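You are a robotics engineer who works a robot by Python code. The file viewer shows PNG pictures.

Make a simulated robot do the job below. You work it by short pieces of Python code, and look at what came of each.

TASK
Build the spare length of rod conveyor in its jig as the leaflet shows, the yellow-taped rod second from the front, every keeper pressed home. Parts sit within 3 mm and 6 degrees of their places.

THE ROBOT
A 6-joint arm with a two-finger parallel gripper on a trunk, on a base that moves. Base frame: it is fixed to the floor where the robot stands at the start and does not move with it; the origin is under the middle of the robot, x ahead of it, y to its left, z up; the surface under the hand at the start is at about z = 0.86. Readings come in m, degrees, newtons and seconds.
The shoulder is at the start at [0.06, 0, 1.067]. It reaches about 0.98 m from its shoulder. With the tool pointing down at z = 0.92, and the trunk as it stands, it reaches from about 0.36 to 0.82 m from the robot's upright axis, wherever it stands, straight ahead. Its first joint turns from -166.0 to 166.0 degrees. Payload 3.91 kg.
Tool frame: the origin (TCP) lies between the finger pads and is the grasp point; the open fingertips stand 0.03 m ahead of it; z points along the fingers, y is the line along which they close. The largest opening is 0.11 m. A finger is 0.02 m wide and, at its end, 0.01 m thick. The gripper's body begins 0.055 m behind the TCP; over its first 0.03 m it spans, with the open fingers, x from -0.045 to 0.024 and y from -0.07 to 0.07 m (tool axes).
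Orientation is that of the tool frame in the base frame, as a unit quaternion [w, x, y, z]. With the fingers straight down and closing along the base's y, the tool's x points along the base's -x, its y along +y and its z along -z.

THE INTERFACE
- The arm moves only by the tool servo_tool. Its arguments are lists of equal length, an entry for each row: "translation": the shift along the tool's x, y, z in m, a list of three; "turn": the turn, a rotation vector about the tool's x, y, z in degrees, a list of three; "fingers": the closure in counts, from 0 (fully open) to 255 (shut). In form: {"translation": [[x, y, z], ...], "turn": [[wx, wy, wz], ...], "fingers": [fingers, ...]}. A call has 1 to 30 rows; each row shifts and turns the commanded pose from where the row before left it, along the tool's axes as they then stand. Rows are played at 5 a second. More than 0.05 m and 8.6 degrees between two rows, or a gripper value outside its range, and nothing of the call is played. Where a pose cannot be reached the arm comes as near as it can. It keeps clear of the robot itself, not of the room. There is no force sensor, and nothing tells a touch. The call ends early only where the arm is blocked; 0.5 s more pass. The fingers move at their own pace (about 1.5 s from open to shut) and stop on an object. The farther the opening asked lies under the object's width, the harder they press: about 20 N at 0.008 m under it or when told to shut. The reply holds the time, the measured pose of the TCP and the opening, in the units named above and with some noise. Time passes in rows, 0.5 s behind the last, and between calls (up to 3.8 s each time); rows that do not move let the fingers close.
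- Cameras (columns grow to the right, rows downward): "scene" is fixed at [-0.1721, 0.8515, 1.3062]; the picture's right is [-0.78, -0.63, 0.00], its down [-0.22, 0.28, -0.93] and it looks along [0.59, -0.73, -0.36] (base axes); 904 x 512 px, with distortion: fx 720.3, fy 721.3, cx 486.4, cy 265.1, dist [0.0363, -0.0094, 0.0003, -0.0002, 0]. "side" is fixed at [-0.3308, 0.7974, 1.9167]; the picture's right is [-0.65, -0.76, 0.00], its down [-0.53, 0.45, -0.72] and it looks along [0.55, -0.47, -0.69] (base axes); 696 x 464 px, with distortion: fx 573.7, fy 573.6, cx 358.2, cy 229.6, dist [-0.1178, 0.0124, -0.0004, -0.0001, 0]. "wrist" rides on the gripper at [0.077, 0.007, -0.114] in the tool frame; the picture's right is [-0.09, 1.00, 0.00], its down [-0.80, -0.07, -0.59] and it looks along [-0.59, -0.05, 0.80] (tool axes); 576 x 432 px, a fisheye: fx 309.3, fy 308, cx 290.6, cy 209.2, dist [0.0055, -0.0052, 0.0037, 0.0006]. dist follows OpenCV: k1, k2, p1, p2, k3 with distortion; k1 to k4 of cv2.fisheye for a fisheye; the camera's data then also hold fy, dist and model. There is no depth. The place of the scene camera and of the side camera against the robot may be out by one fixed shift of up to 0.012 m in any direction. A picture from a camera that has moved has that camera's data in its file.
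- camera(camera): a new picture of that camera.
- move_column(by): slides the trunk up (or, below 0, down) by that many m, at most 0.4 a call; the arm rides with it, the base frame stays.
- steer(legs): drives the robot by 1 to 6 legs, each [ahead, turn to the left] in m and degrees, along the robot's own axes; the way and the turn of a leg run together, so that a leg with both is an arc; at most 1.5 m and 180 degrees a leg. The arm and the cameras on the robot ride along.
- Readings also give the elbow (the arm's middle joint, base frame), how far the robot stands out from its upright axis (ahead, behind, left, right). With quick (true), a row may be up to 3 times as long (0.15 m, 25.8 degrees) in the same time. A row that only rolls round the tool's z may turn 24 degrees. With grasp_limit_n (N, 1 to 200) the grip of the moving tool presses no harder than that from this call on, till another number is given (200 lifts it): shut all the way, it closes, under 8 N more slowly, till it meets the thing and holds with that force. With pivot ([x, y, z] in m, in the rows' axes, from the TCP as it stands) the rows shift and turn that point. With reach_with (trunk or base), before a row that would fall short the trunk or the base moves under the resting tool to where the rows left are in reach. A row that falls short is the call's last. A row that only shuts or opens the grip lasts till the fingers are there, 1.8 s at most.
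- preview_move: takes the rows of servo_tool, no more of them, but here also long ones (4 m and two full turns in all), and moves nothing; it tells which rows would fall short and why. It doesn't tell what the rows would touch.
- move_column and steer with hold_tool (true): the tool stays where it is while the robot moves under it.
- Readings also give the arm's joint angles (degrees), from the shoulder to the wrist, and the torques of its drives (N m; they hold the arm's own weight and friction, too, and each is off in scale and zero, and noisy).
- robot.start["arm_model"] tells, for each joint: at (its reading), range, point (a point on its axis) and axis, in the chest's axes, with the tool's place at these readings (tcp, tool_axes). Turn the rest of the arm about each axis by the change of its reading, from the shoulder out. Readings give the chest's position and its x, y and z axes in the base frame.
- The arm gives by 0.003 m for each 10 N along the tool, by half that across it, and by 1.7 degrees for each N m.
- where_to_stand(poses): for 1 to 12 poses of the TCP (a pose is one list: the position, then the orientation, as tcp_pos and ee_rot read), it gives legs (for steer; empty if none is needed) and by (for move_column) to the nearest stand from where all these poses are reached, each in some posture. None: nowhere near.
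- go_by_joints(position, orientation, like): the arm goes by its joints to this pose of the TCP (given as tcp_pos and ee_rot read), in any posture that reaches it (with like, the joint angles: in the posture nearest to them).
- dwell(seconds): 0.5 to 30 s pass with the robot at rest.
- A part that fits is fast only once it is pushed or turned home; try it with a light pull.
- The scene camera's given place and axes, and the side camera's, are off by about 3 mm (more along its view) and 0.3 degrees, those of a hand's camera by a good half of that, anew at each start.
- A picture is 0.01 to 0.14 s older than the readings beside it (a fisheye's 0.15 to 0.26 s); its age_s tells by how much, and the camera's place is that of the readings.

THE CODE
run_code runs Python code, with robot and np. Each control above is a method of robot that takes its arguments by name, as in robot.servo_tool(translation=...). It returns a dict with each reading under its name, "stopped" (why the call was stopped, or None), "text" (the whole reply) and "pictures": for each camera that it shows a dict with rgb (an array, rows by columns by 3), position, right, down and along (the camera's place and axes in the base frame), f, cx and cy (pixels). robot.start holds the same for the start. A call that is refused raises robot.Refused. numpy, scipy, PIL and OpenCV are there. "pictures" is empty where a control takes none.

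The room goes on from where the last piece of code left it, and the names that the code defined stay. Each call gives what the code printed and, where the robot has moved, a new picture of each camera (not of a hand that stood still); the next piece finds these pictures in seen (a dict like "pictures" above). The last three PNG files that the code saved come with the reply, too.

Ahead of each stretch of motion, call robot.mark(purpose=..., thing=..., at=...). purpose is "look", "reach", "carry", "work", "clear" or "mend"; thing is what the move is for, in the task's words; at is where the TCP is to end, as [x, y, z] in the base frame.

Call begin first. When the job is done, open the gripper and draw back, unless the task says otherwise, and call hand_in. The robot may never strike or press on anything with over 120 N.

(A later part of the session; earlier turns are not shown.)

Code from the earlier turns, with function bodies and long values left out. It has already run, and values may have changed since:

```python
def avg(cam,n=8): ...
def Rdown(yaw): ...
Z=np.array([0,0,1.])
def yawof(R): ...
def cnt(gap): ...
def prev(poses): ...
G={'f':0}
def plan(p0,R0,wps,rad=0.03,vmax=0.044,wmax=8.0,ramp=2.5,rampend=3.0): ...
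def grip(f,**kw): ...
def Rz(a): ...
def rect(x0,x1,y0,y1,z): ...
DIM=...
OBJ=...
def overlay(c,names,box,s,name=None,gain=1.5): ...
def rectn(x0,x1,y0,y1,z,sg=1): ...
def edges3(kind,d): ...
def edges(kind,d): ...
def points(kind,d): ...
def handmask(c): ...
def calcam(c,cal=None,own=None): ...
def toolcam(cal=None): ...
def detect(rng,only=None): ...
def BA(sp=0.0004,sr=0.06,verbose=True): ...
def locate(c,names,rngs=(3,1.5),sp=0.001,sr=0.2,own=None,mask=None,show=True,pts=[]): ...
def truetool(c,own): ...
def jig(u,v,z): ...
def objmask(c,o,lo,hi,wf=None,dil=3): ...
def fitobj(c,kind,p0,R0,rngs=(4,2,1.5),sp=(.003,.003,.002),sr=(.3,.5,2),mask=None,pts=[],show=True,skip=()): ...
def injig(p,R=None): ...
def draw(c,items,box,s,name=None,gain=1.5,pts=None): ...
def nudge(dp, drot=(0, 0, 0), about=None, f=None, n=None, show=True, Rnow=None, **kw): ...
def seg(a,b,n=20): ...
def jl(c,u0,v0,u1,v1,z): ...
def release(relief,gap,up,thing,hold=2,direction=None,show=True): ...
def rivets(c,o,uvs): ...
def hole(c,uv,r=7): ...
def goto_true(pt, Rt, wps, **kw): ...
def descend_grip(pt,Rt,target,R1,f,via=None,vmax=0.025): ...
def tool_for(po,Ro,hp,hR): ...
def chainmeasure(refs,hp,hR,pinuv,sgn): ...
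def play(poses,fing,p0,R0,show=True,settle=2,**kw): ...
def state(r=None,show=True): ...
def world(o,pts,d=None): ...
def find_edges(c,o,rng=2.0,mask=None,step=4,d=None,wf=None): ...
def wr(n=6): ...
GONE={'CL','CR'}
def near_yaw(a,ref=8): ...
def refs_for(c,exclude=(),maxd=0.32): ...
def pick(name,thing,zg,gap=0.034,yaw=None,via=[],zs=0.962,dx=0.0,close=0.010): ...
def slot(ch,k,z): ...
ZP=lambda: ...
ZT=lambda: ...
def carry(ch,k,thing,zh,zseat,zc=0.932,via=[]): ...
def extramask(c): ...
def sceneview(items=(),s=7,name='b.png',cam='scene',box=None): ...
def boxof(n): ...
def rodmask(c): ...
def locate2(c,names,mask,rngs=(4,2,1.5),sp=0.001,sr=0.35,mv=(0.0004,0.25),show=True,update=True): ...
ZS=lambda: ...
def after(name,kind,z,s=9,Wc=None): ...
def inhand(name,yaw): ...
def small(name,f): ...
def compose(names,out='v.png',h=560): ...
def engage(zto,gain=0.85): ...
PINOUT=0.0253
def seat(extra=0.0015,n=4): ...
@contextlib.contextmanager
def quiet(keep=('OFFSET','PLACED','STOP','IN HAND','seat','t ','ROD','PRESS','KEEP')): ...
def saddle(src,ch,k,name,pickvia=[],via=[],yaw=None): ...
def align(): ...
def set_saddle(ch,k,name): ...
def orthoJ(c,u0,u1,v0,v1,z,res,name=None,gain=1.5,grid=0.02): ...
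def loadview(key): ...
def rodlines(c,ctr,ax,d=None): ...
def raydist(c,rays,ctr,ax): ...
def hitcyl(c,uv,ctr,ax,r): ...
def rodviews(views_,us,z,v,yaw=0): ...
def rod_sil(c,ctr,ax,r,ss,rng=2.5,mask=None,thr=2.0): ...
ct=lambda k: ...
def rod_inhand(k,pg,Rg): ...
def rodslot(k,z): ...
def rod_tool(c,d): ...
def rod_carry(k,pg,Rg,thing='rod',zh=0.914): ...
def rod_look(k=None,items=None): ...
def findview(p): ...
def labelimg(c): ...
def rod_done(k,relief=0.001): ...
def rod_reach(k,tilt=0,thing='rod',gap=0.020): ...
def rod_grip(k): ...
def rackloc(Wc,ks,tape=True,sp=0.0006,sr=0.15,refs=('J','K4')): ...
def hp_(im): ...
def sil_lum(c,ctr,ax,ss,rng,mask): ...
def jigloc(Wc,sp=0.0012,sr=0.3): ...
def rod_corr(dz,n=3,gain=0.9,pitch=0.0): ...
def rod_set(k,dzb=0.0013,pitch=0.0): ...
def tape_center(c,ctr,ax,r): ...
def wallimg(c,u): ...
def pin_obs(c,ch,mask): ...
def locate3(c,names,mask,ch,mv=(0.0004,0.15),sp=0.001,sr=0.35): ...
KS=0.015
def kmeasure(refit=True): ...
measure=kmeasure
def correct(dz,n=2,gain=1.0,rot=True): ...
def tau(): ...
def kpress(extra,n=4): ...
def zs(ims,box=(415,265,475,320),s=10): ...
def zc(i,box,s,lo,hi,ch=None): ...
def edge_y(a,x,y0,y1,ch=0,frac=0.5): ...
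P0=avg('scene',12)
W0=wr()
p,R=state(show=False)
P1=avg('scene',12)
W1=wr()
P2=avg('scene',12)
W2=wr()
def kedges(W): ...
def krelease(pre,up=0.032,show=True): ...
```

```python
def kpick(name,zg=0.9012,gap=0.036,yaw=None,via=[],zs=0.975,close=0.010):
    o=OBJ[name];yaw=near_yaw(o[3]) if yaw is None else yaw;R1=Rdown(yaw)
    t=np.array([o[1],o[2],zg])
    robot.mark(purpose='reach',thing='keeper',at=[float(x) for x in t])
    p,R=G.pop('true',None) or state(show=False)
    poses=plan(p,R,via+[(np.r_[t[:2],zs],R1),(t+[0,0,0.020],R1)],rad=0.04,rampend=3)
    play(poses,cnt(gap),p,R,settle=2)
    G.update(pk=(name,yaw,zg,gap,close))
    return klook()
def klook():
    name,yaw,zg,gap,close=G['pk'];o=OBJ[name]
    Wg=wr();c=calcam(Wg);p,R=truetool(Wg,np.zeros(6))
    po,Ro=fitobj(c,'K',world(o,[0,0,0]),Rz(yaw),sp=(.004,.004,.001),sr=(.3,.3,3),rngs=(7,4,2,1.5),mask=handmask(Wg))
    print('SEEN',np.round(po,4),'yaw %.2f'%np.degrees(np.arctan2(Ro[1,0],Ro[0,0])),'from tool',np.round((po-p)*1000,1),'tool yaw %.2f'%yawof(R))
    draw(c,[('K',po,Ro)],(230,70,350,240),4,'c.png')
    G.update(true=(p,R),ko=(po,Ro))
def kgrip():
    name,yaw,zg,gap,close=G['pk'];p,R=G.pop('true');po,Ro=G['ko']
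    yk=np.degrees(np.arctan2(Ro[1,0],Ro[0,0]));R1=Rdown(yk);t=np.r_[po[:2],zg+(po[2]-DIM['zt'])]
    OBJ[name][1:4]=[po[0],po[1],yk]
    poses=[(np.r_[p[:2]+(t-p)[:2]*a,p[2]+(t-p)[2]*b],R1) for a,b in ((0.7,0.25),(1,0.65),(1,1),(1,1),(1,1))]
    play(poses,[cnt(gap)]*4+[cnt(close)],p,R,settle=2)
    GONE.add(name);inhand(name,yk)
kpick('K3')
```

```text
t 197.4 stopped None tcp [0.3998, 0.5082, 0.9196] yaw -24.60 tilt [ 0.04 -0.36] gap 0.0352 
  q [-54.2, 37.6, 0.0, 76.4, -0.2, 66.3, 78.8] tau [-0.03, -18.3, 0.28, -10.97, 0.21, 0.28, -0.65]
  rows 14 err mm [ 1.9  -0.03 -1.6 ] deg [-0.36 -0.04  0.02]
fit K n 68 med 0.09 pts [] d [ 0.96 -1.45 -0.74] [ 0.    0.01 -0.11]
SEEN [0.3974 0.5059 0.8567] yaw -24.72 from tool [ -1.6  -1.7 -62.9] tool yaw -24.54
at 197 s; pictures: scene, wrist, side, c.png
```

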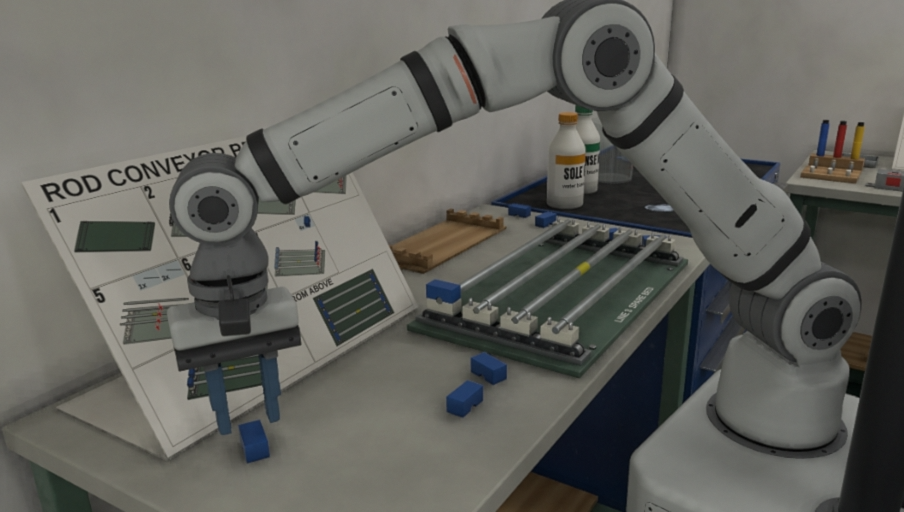

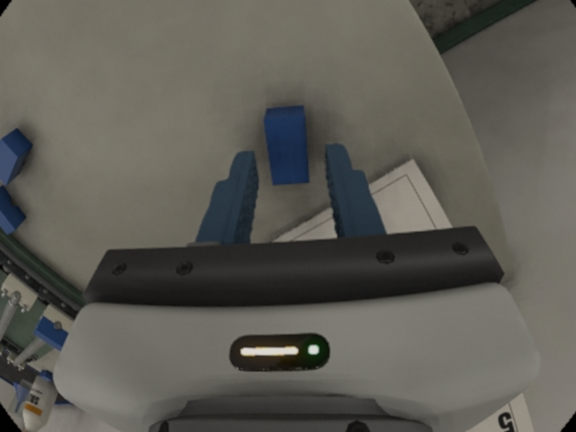

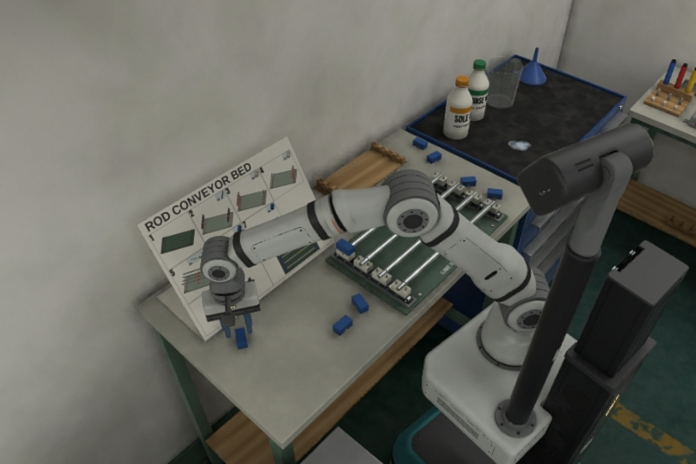

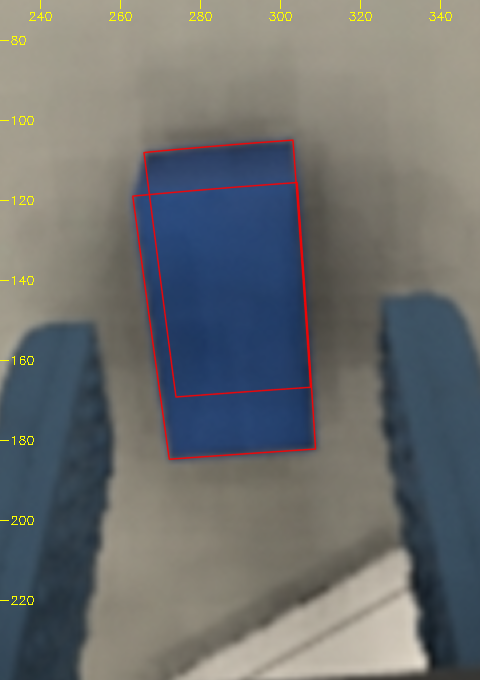

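```python
kgrip()
if 0.019<G['r']['finger_gap']<0.024:
    carry('CL2',2,'keeper',ZT()+0.0045,DIM['zt']+ZS()+0.015)
```

```text
t 199.5 stopped None tcp [0.3978, 0.5071, 0.9024] yaw -24.82 tilt [0.07 0.34] gap 0.0215 
  q [-54.2, 38.0, 0.0, 78.8, 0.2, 63.0, 79.1] tau [-0.06, -18.27, 0.21, -11.35, 0.1, 0.22, -0.58]
  rows 7 err mm [-0.36  0.59  1.94] deg [ 0.34 -0.07 -0.1 ]
located {'J': (21, 0.42), 'K1': (5, 0.63), 'K2': (8, 0.09)} 
  own [-0.24  1.2  -0.73] [-0.18 -0.61 -0.46] sd [0.86 0.75 0.77] tool [0.3977 0.5068 0.9025] yaw -25.35 tilt [0.7  0.15]
  moved {}
fit K n 31 med 0.10 pts [] d [ 1.5  -0.3   0.47] [-0.   -0.02  0.12]
IN HAND [-1.17 -0.3  44.65] [-0.4331  0.5511  0.1219]
t 202.6 stopped None tcp [0.3756, 0.17, 0.9613] yaw 8.72 tilt [-0.27  0.55] gap 0.0215 
  q [-26.0, 2.7, 0.0, 121.9, 0.7, 55.4, 17.0] tau [-0.07, -7.57, 0.37, -10.58, 0.11, 0.19, -0.54]
  rows 15 err mm [ 2.27 -2.83 -0.84] deg [0.05 0.75 0.79]
KEEP loc {'J': 37, 'K1': 52, 'K2': 43, 'PL2': 15, 'PL1': 40} pins [(3, [-0.0, 0.4])] own [ 0.3  0.7 -0.3] [ 0.07 -0.18 -0.06] chain moved [-0.34  0.04 -0.01]
fit K n 22 med 0.07 pts [] d [-0.03 -0.02  0.05] [-0.   -0.01 -0.02]
OFFSET mm [ 2.49 -2.37] over saddle 13.92 rot [0.21 0.54 0.69] in hand [-1.14 -0.32 44.6 ] tool z 0.9612
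at 203 s; pictures: scene, wrist, side, c.png, a.png
```

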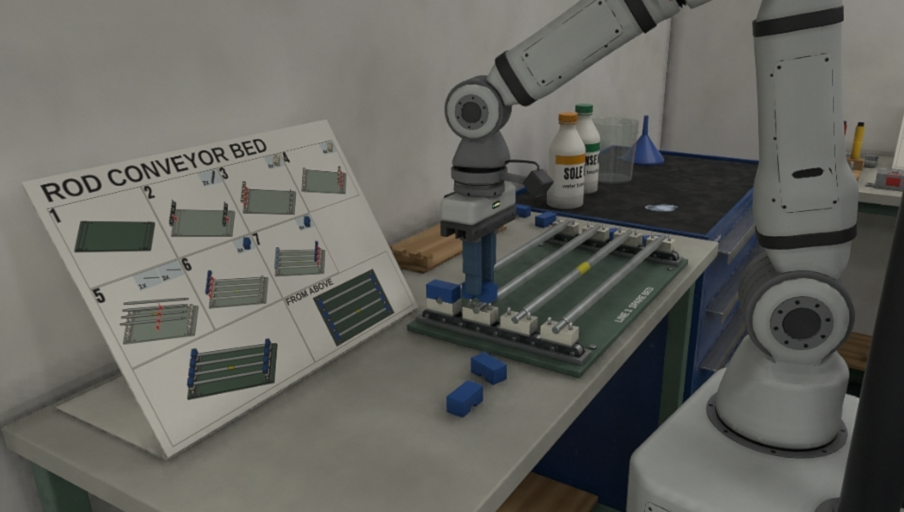

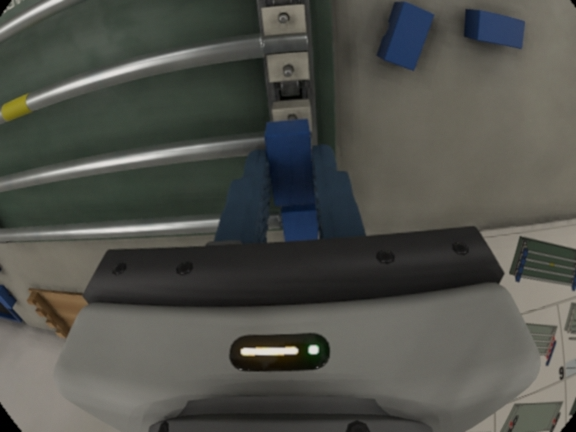

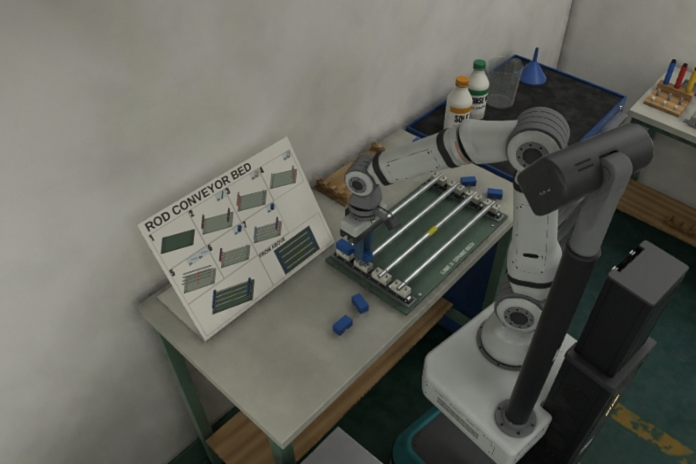

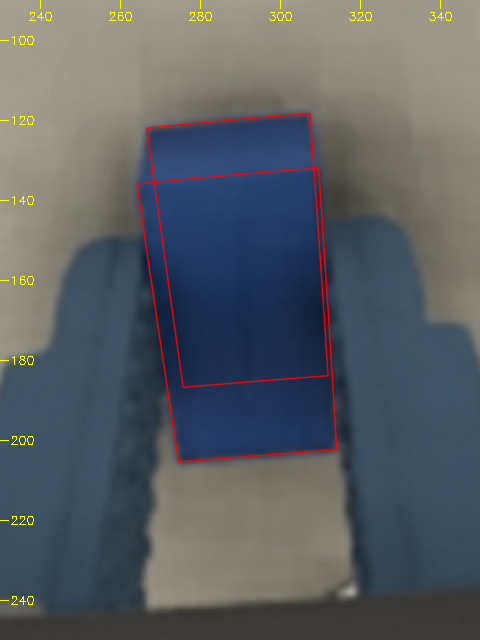

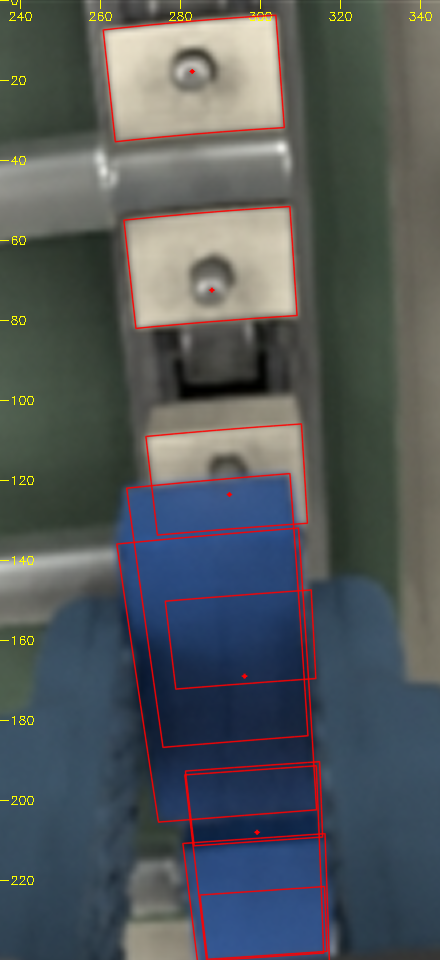

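```python
align()
if np.hypot(*G['e'][:2])<=0.0024: engage(PINOUT-0.005)
```

```text
t 203.6 stopped None tcp [0.3741, 0.1722, 0.9591] yaw 7.80 tilt [-0.26  0.44] gap 0.0215 
  q [-26.5, 2.6, 0.0, 122.2, 0.7, 55.2, 18.3] tau [0.07, -6.87, 0.07, -11.1, 0.16, 0.15, -0.61]
  rows 4 err mm [ 1.03  0.38 -1.58] deg [-0.12 -0.   -0.24]
KEEP loc {'J': 30, 'K1': 53, 'K2': 43, 'PL2': 11, 'PL1': 40} pins [(2, [0.0, -0.3]), (3, [-0.1, 0.2])] own [-0.7  0.4  1.3] [ 0.13 -0.04 -0.01] chain moved [ 0.02  0.07 -0.  ]
fit K n 20 med 0.08 pts [] d [-0.03  0.    0.06] [-0.01 -0.01 -0.01]
OFFSET mm [-0.14 -0.  ] over saddle 13.20 rot [ 0.18  0.66 -0.17] in hand [-1.14 -0.3  44.59] tool z 0.9605
t 204.9 stopped None tcp [0.3741, 0.1731, 0.9527] yaw 7.80 tilt [-0.25  0.33] gap 0.0215 
  q [-26.6, 3.3, 0.0, 122.8, 0.5, 53.9, 18.5] tau [-1.61, -8.01, 0.32, -10.99, 0.71, 0.13, -0.51]
  rows 6 err mm [0.55 0.25 0.12] deg [-0.27  0.05 -0.13]
KEEP loc {'J': 31, 'K1': 54, 'K2': 44, 'PL2': 11, 'PL1': 41} pins [(2, [-0.1, -0.5]), (3, [-0.1, 0.3])] own [-0.2 -0.3 -0. ] [ 0.1  -0.07  0.03] chain moved [-0.17  0.1  -0.04]
fit K n 21 med 0.08 pts [] d [-0.04 -0.07  0.07] [ 0.01  0.01 -0.04]
OFFSET mm [ 0.65 -0.15] over saddle 5.52 rot [ 0.06  0.64 -0.11] in hand [-1.13 -0.37 44.58] tool z 0.9528
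at 205 s; pictures: scene, wrist, side, a.png
```

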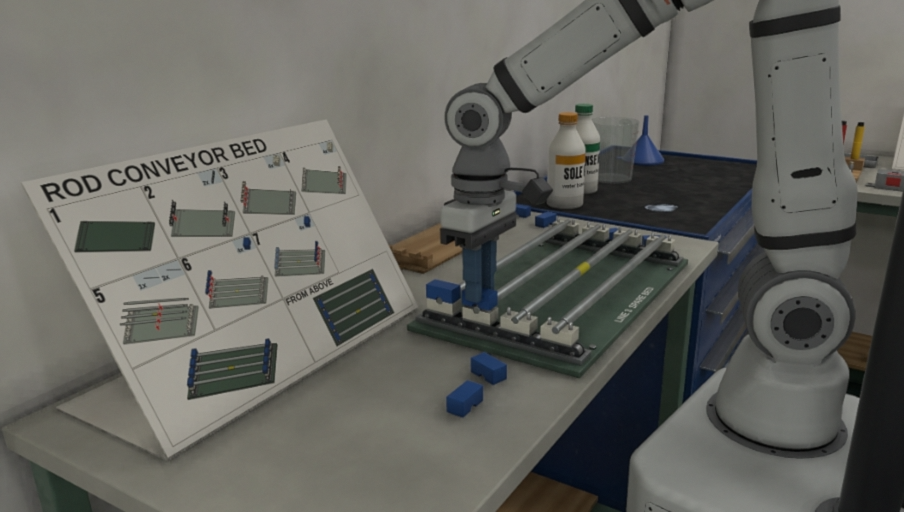

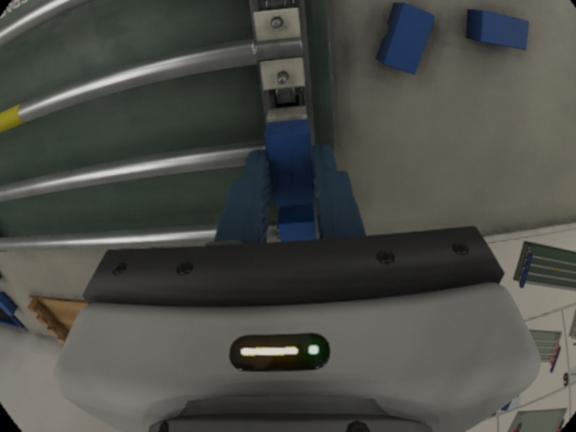

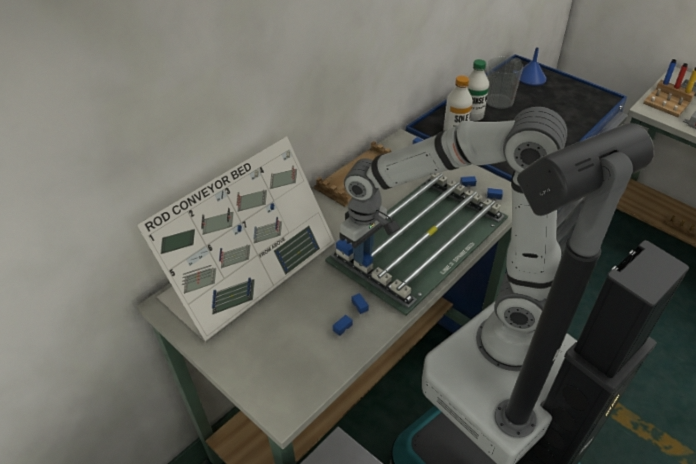

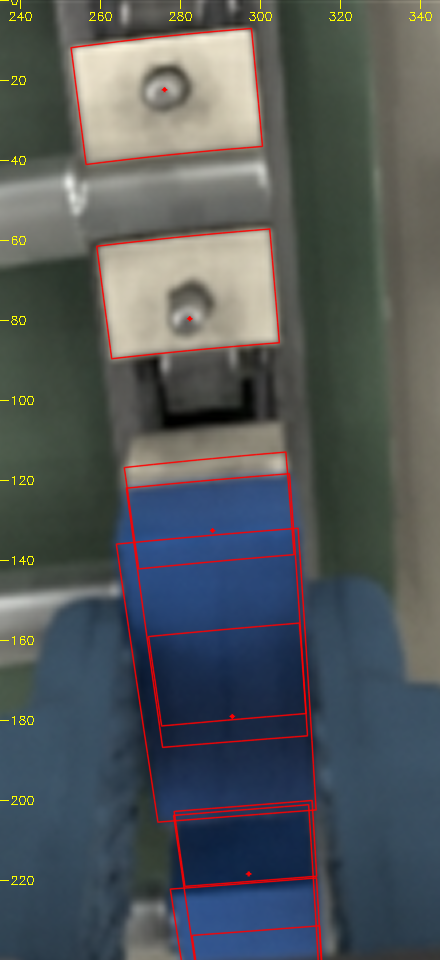

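```python
def kq():
    with quiet(): measure()
    print('   -> over saddle %.2f'%((G['e'][2]-KS)*1000),'xy',np.round(G['e'][:2]*1000,2),'rot',np.round(G['a'],2),'tcp z',G['r']['tcp_pos'][2],'tau',G['r']['joint torques'],'hand',np.round(G['true'][1].T@(G['po']-G['true'][0])*1000,2))
SS=[avg('scene')]
kpress(0.0,n=2);kq();SS.append(avg('scene'))
G.pop('true',None);nudge([0,0,-0.004],n=1,show=False);kq();SS.append(avg('scene'))
G.pop('true',None);nudge([0,0,-0.007],n=2,show=False);kq();SS.append(avg('scene'))
zs(SS,box=(455,278,505,332),s=9)
for I in SS:
    a=I['f32'];print(np.round(np.mean([edge_y(a,x,int(312-(x-492)*0.64)-14,int(312-(x-492)*0.64)+4) for x in (491,492,493,494,495)]),2))
```

```text
t 205.8 stopped None tcp [0.374, 0.171, 0.9491] yaw 7.80 tilt [-0.02  0.34] gap 0.0215 
  q [-26.7, 3.5, 0.0, 123.1, 0.3, 53.3, 18.7] tau [-1.64, -6.78, 0.35, -8.65, 1.14, 0.26, -0.52]
  rows 4 err mm [ 0.17 -2.12  1.92] deg [ 0.02 -0.23 -0.  ]
KEEP loc {'J': 31, 'K1': 55, 'K2': 45, 'PL2': 10, 'PL1': 41} pins [(3, [-0.1, 0.1])] own [-0.5  1.6 -0.4] [ 0.07 -0.1   0.04] chain moved [-0.18  0.04  0.01]
OFFSET mm [ 0.7  -0.48] over saddle 1.45 rot [-0.06  0.47 -0.01] in hand [-1.22 -0.35 44.72] tool z 0.9489
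   -> over saddle 1.45 xy [ 0.7  -0.48] rot [-0.06  0.47 -0.01] tcp z 0.9491 tau [-1.64, -6.78, 0.35, -8.65, 1.14, 0.26, -0.52] hand [-1.22 -0.35 44.72]
KEEP loc {'J': 30, 'K1': 55, 'K2': 45, 'PL2': 10, 'PL1': 41} pins [(3, [-0.1, 0.1])] own [-0.6  1.7 -0.4] [ 0.05 -0.11  0.02] chain moved [-0.12  0.03  0.02]
OFFSET mm [ 0.76 -0.5 ] over saddle 1.46 rot [-0.08  0.48 -0.05] in hand [-1.23 -0.35 44.72] tool z 0.9489
   -> over saddle 1.46 xy [ 0.76 -0.5 ] rot [-0.08  0.48 -0.05] tcp z 0.9491 tau [-1.26, -2.46, 0.41, -5.8, 1.11, -0.31, -0.53] hand [-1.23 -0.35 44.72]
KEEP loc {'J': 36, 'K1': 55, 'K2': 45, 'PL3': 7, 'PL1': 41, 'QL3': 8} pins [(3, [-0.1, 0.3])] own [-0.4  1.1 -0.1] [-0.11 -0.   -0.01] chain moved [ 0.08  0.19 -0.  ]
OFFSET mm [ 1.84 -0.7 ] over saddle -1.03 rot [-0.08  0.34 -0.04] in hand [-2.14 -0.5  43.9 ] tool z 0.9456
   -> over saddle -1.03 xy [ 1.84 -0.7 ] rot [-0.08  0.34 -0.04] tcp z 0.9457 tau [-0.99, -0.17, 0.23, -2.33, 1.25, -0.27, -0.56] hand [-2.14 -0.5  43.9 ]
308.14
309.64
309.61
309.65
at 207 s; pictures: scene, wrist, side, a.png, b.png
```

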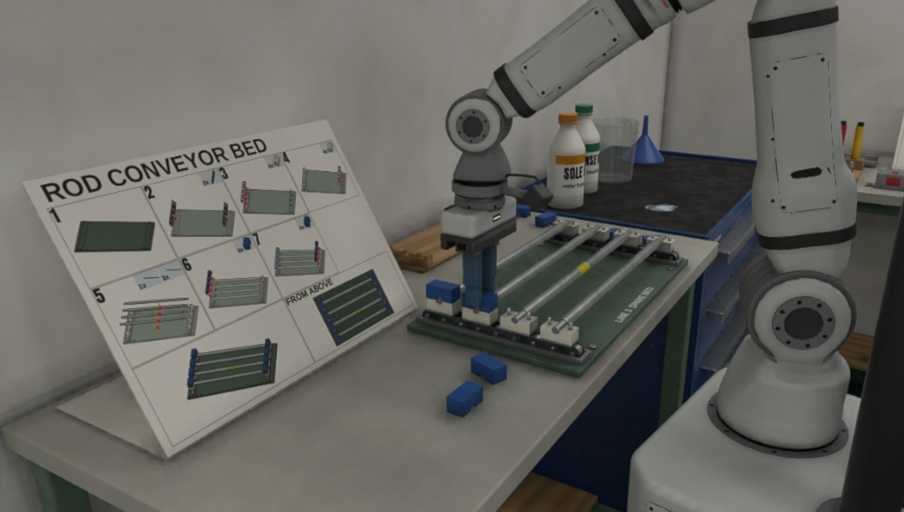

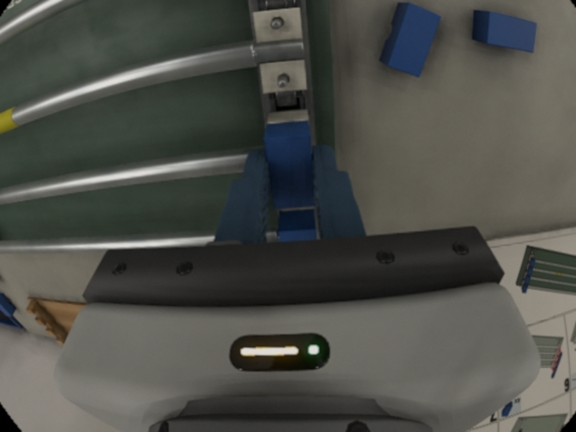

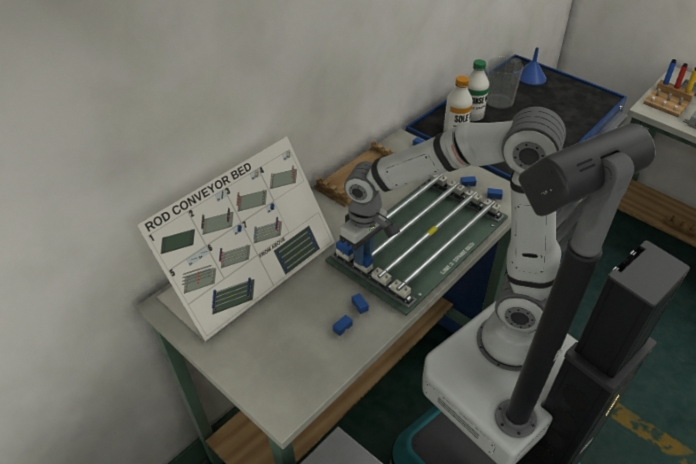

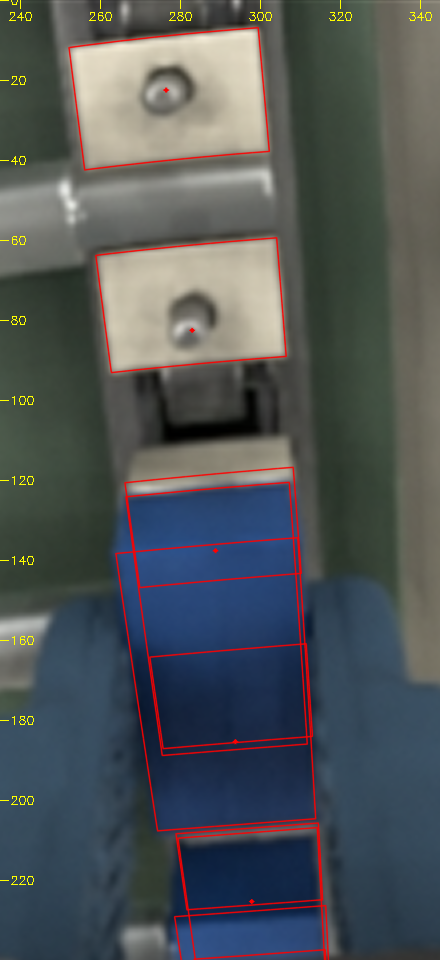

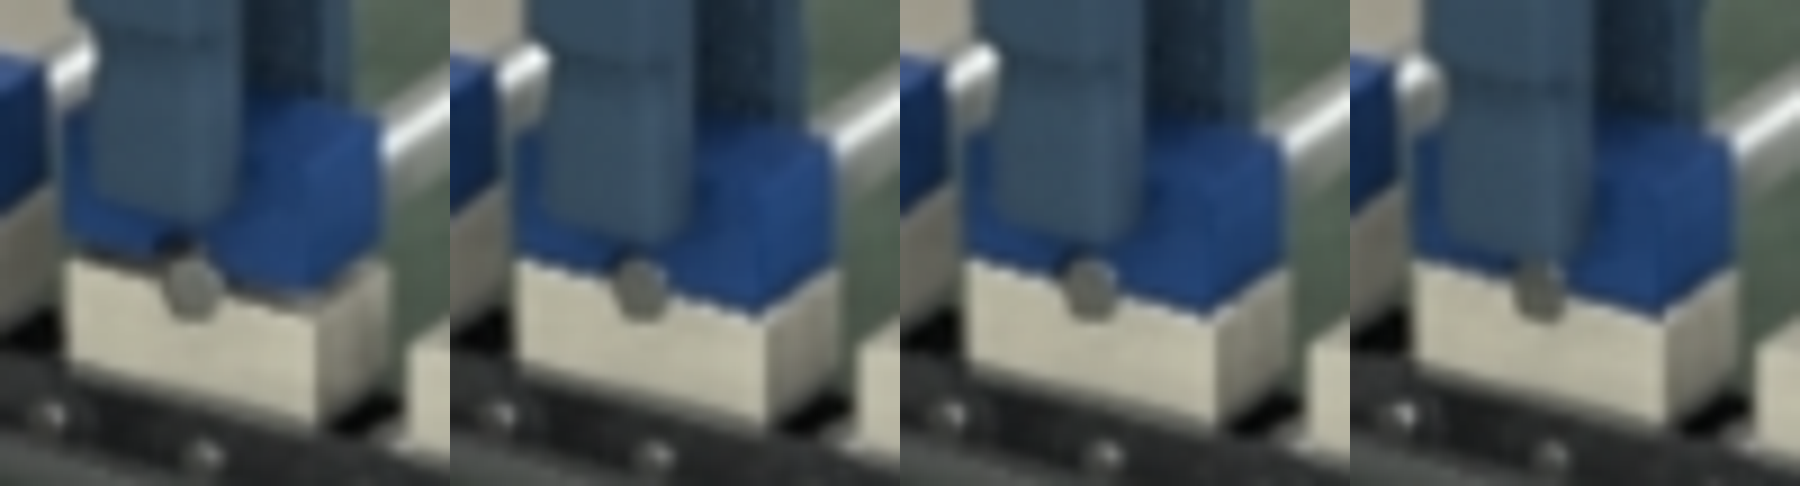

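```python
for x in (464,466,468,483,485,487,492,494):
    for j in (0,1,3): print(x,j,np.round(SS[j]['f32'][302:327,x,0]).astype(int))
    print()
```

```text
464 0 [ 24  27  31  35  50  96 124 126 124 124 125 125 123 121 120 115  80  59  39  24  27  30  30  26  23]
464 1 [ 23  24  26  26  44  91 120 123 122 123 124 124 121 122 122 117  86  61  40  26  27  31  30  26  23]
464 3 [ 24  24  24  25  35  76 118 122 121 123 123 123 121 121 120 116  92  64  41  27  30  33  31  28  25]

466 0 [ 23  24  28  29  31  66 119 125 123 122 122 121 122 121 121 119 104  72  51  30  19  19  20  19  18]
466 1 [ 28  24  24  24  26  61 121 123 120 121 121 121 120 120 121 119 106  72  51  30  19  20  18  19  18]
466 3 [ 34  32  29  25  26  56 106 117 119 120 120 121 120 120 119 118 110  75  52  30  19  19  18  19  18]

468 0 [ 22  23  25  28  33  49  92 122 124 123 123 123 123 122 122 121 117  88  61  39  22  19  19  17  18]
468 1 [ 32  26  24  23  24  36  78 118 122 122 122 122 121 122 122 122 118  90  62  40  23  20  19  18  18]
468 3 [ 36  35  32  26  23  39  82 116 119 119 119 122 123 122 122 120 118  95  65  41  23  19  19  19  18]

483 0 [ 23  24  24  24  24  26  28  36  43  69 121 124 121 122 123 123 123 119 117 115 106  78  62  41  29]
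483 1 [ 18  18  19  21  22  22  23  25  31  66 118 119 117 119 122 123 123 120 118 115 106  79  63  42  29]
483 3 [ 15  17  19  19  19  22  23  25  24  51 108 118 118 119 121 123 123 120 118 115 109  81  63  42  29]

485 0 [ 25  24  25  24  25  25  28  33  44  56  89 123 126 125 126 126 126 123 119 117 114  93  69  54  36]
485 1 [ 20  21  23  24  24  24  24  26  25  36  77 118 122 122 125 126 125 123 120 118 114  93  69  55  35]
485 3 [ 20  21  21  21  23  24  24  24  25  34  73 119 122 121 123 123 125 123 120 118 115 101  71  55  36]

487 0 [ 24  25  25  24  25  26  27  33  50  61  80 124 128 126 127 127 127 125 122 118 117 111  79  61  42]
487 1 [ 21  22  24  24  24  24  24  26  26  29  62 116 125 124 126 127 127 125 124 120 119 111  80  61  44]
487 3 [ 22  22  22  22  23  24  24  25  25  26  48 100 122 124 124 125 126 125 124 121 120 116  86  63  44]

492 0 [24 23 22 22 24 29 40 52 65 84 95 92 89 89 87 84 83 82 78 68 57 44 24 14 26]
492 1 [24 24 23 23 23 22 22 22 38 73 97 93 88 85 84 82 80 77 74 69 59 45 23 13 27]
492 3 [24 22 21 21 21 20 19 20 37 71 93 91 86 85 84 83 80 78 74 69 60 45 23 11 22]

494 0 [24 23 23 24 36 60 68 77 89 92 88 84 82 81 78 75 74 74 67 55 39 18  5  6 20]
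494 1 [22 22 22 22 22 22 30 60 87 90 89 85 84 82 81 78 75 73 66 54 38 18  6  7 21]
494 3 [23 23 23 22 22 21 30 60 88 91 87 84 84 84 82 79 75 73 68 55 39 18  5  6 20]
at 207 s; pictures: none, as the robot has not moved
```

```python
G.pop('true',None)
nudge([0,0,0.0092+0.0035],n=3)
T1=avg('scene',12);zs([SS[3],T1],box=(410,270,550,355),s=7)
for I in (SS[3],T1):
    a=I['f32']
    print('keeper edge',np.round(np.mean([edge_y(a,x,int(312-(x-492)*0.64)-14,int(312-(x-492)*0.64)+4) for x in (491,492,493,494,495)]),2),'saddle bottom',np.round(np.mean([edge_y(a,x,314,328) for x in (483,484,485,486,487)]),2),'back saddle bottom',np.round(np.mean([edge_y(a,x,305,318) for x in (445,446,447,448,449)]),2))
```

```text
t 208.5 stopped None tcp [0.3745, 0.1723, 0.9457] yaw 7.91 tilt [-0.02  0.23] gap 0.0213 
  q [-26.9, 3.7, 0.0, 123.4, 0.2, 52.8, 18.9] tau [-1.58, -8.35, 0.27, -12.12, 1.23, 0.15, -0.48]
  rows 5 err mm [  0.2   0.1 -12.7] deg [-0.24  0.1   0.  ]
keeper edge 309.65 saddle bottom 323.93 back saddle bottom 314.03
keeper edge 309.68 saddle bottom 324.24 back saddle bottom 314.22
at 209 s; pictures: scene, wrist, side, b.png
```

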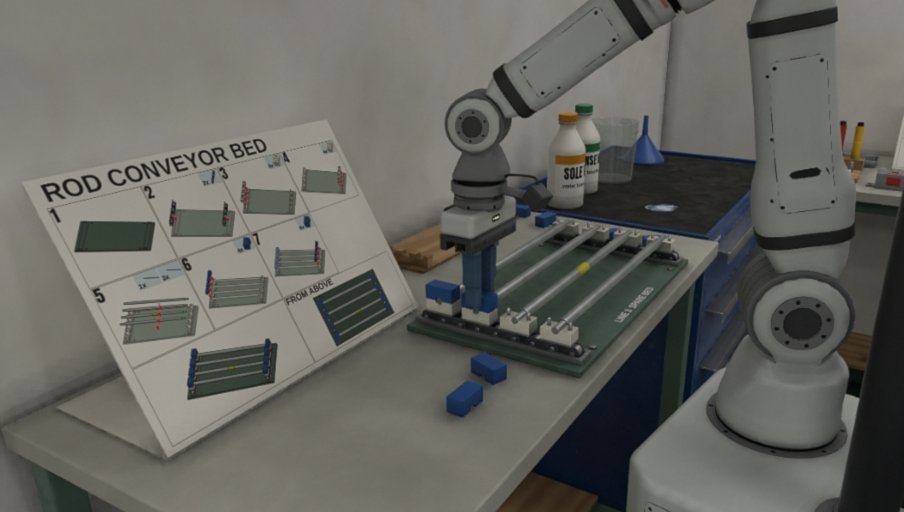

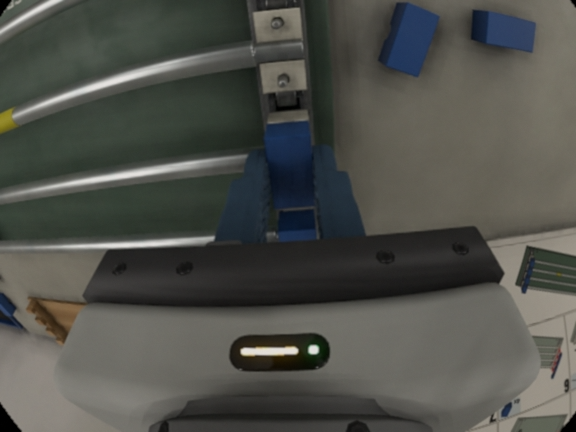

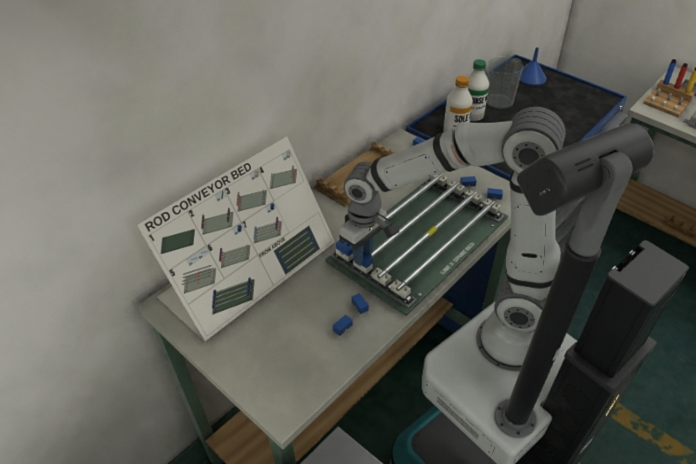

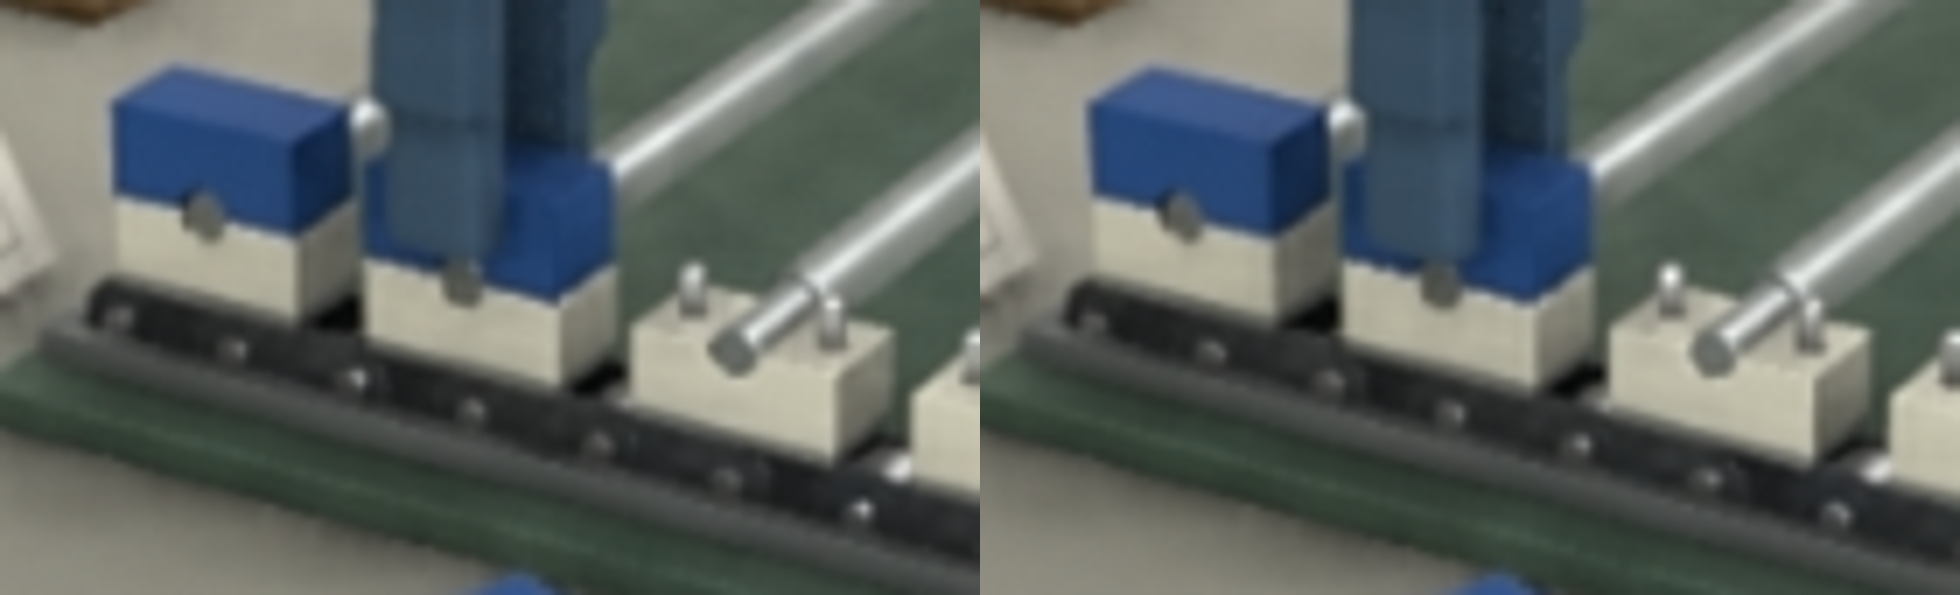

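```python
nudge([0,0,0.003],n=1)
T2=avg('scene',12);zs([T1,T2],box=(410,270,550,355),s=7)
for I in (T1,T2):
    a=I['f32']
    print('keeper edge',np.round(np.mean([edge_y(a,x,int(312-(x-492)*0.64)-14,int(312-(x-492)*0.64)+4) for x in (491,492,493,494,495)]),2),'saddle bottom',np.round(np.mean([edge_y(a,x,314,328) for x in (483,484,485,486,487)]),2),'back saddle bottom',np.round(np.mean([edge_y(a,x,305,318) for x in (445,446,447,448,449)]),2))
```

```text
t 209.2 stopped None tcp [0.3723, 0.173, 0.9516] yaw 7.80 tilt [-0.14  0.34] gap 0.0213 
  q [-26.8, 3.3, 0.0, 122.9, 0.5, 53.8, 18.7] tau [-1.13, -7.66, 0.49, -11.35, 0.93, 0.15, -0.51]
  rows 3 err mm [-2.2  0.7  2.9] deg [ 0.11  0.12 -0.11]
keeper edge 309.68 saddle bottom 324.24 back saddle bottom 314.22
keeper edge 307.19 saddle bottom 324.14 back saddle bottom 314.28
at 209 s; pictures: scene, wrist, side, b.png
```

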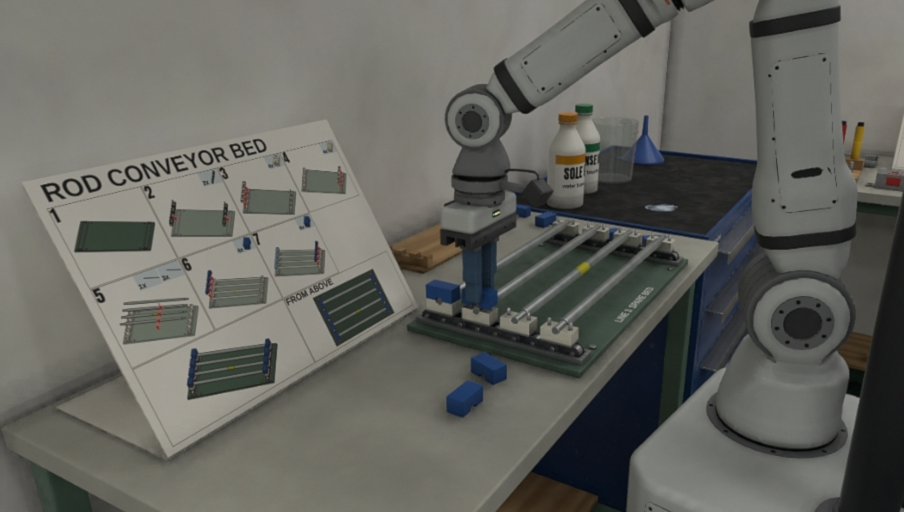

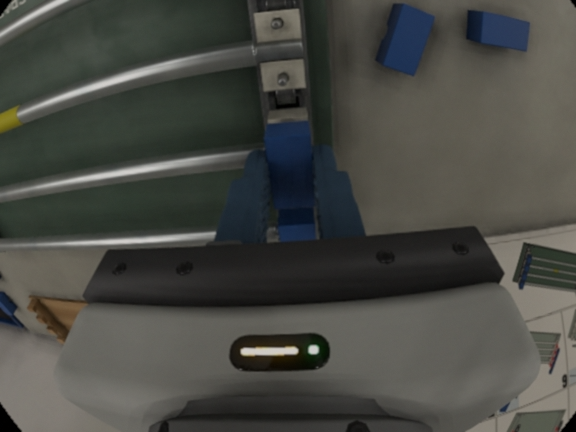

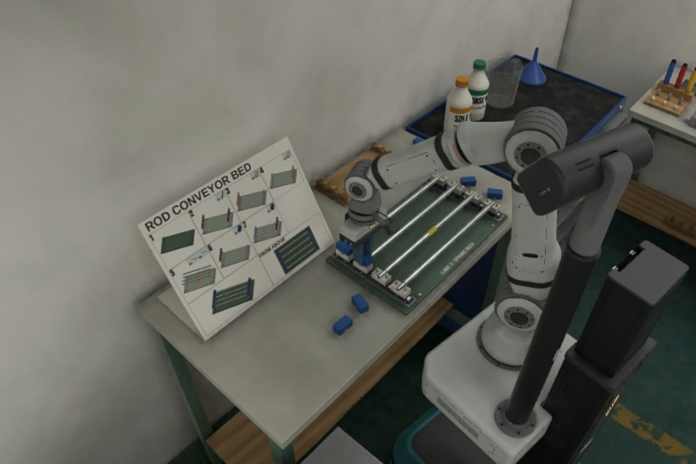

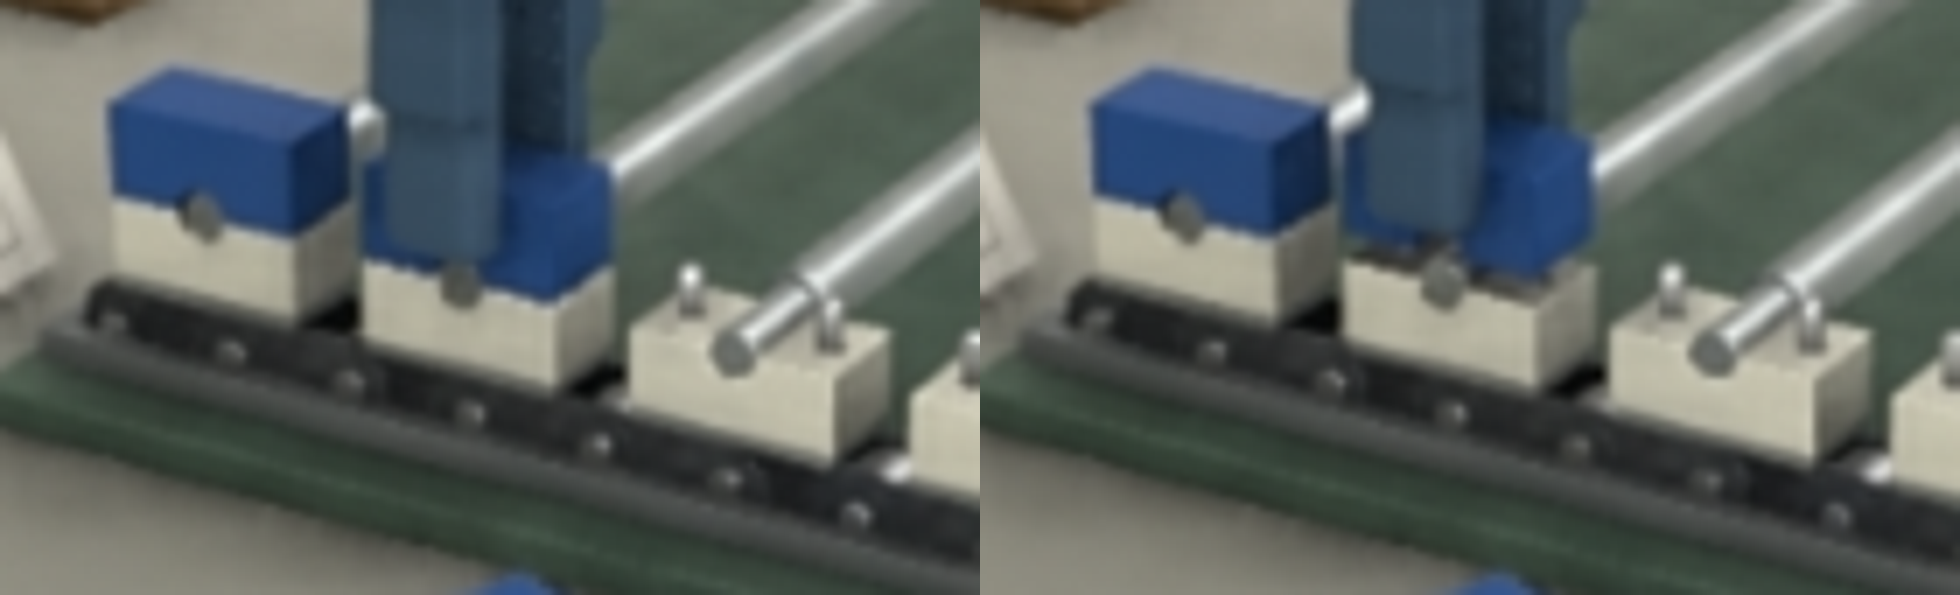

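```python
p,R=state(show=False)
robot.mark(purpose='mend',thing='keeper',at=[float(x) for x in p-[0,0,0.005]])
def toolz():
    with quiet(): measure()
    return G['true'][0][2]
import io,contextlib
def tz():
    with contextlib.redirect_stdout(io.StringIO()): measure()
    return G['true'][0].copy()
def taus(n=8):
    return np.mean([robot.camera(camera='side').get('joint torques',[np.nan]*7) for i in range(n)],0)
CUR=[];z0=tz();print('start',np.round(z0,4),G['r']['joint torques'])
for i in range(5):
    G.pop('true',None);nudge([0,0,-0.0016],n=1,show=False)
    z=tz();CUR.append(avg('scene',4));print('cmd %.1f'%(-1.6*(i+1)),'moved',np.round((z-z0)*1000,2),'read z',G['r']['tcp_pos'][2],G['r']['joint torques'])
zs([T2]+CUR,box=(458,285,502,328),s=7)
```

```text
start [0.3722 0.1733 0.9514] [-1.13, -7.66, 0.49, -11.35, 0.93, 0.15, -0.51]
cmd -1.6 moved [ 0.18  0.19 -1.25] read z 0.9506 [-1.38, -6.96, 0.1, -10.09, 1.04, 0.17, -0.53]
cmd -3.2 moved [ 0.35  0.23 -2.53] read z 0.9484 [-1.59, -6.9, 0.17, -9.43, 1.07, 0.18, -0.55]
cmd -4.8 moved [ 0.33 -0.04 -4.32] read z 0.9478 [-0.3, -7.0, 0.32, -10.33, 0.3, 0.27, -0.57]
cmd -6.4 moved [ 0.31 -0.1  -5.75] read z 0.9459 [-0.34, -7.42, 0.02, -10.12, 0.05, 0.3, -0.53]
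cmd -8.0 moved [ 0.72 -0.37 -5.72] read z 0.9461 [0.67, -5.84, 0.22, -8.31, -0.39, 0.19, -0.52]
at 213 s; pictures: scene, wrist, side, a.png, b.png
```

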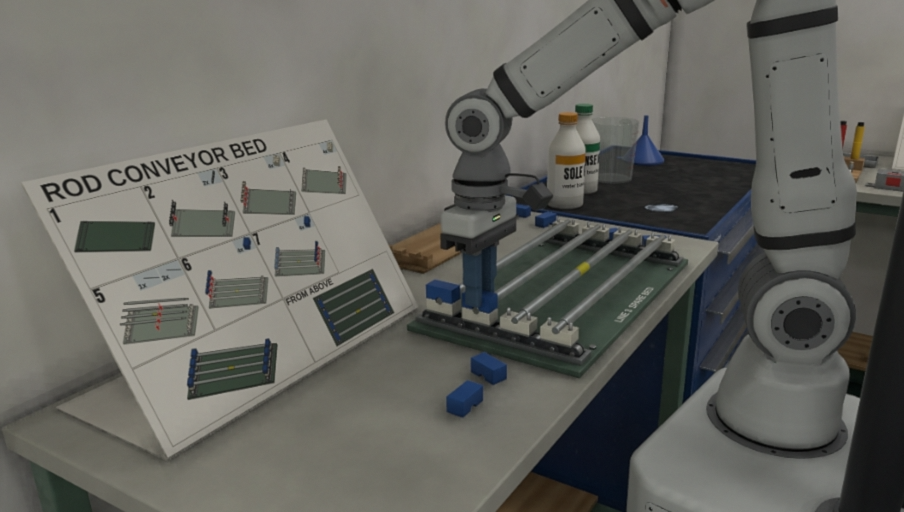

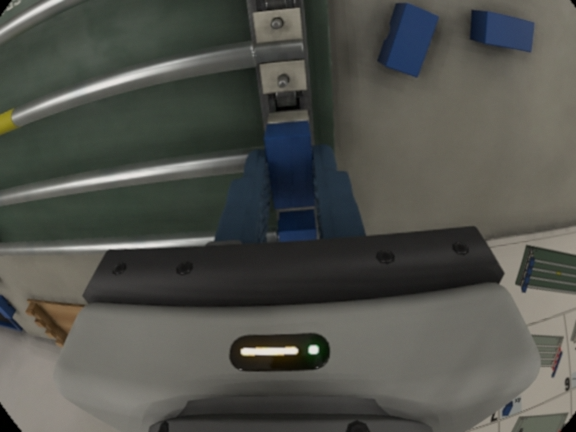

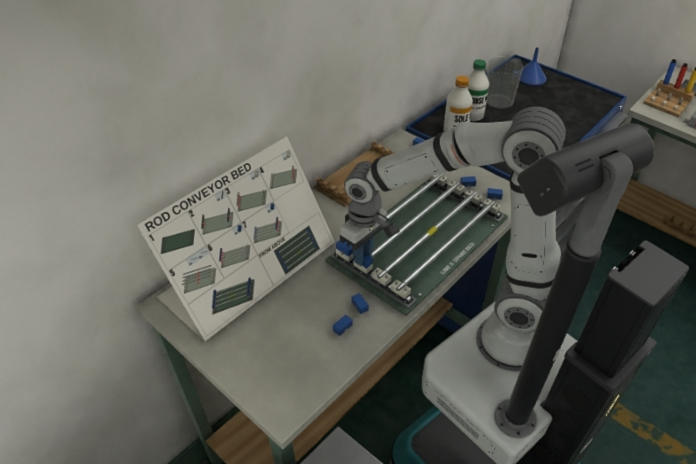

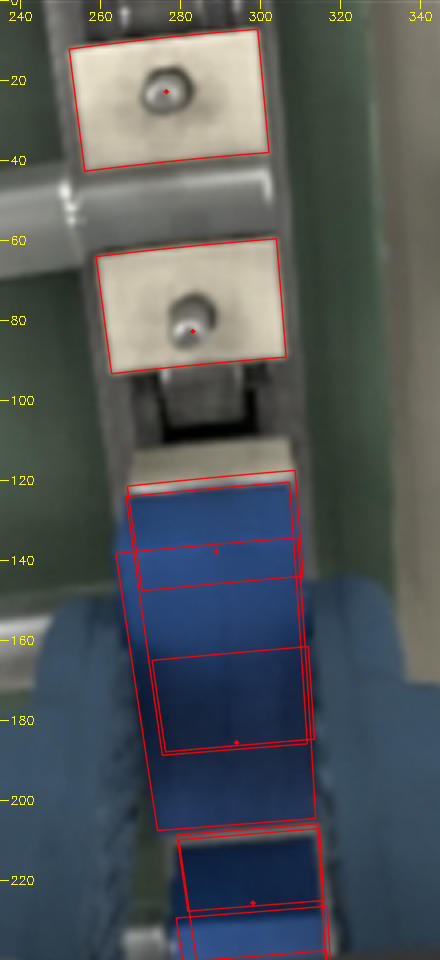

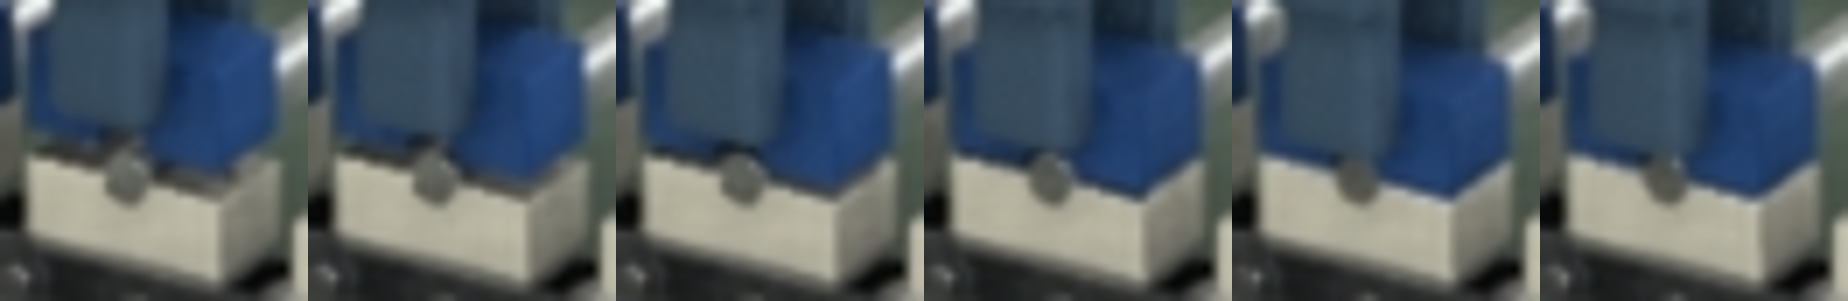

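```python
zf=tz();CUR2=[]
for i in range(3):
    G.pop('true',None);nudge([0,0,0.0015],n=1,show=False)
    z=tz();CUR2.append(avg('scene',4));a=CUR2[-1]['f32']
    print('cmd +%.1f'%(1.5*(i+1)),'moved',np.round((z-zf)*1000,2),'read z',G['r']['tcp_pos'][2],G['r']['joint torques'],'saddle bottom',np.round(np.mean([edge_y(a,x,314,328) for x in (483,484,485,486,487)]),2))
    if z[2]-zf[2]>0.0008: break
zs([CUR[-1]]+CUR2,box=(458,285,502,328),s=9)
```

```text
cmd +1.5 moved [-0.03  0.   -0.02] read z 0.9461 [0.13, -6.1, 0.2, -7.98, -0.03, 0.62, -0.55] saddle bottom 324.19
cmd +3.0 moved [ 0.06 -0.38 -0.03] read z 0.9462 [0.85, -7.77, 0.35, -10.19, -0.57, 0.57, -0.59] saddle bottom 324.06
cmd +4.5 moved [-0.01 -0.28  1.76] read z 0.9486 [0.05, -7.12, 0.31, -10.79, 0.18, 0.23, -0.58] saddle bottom 324.1
at 215 s; pictures: scene, wrist, side, a.png, b.png
```

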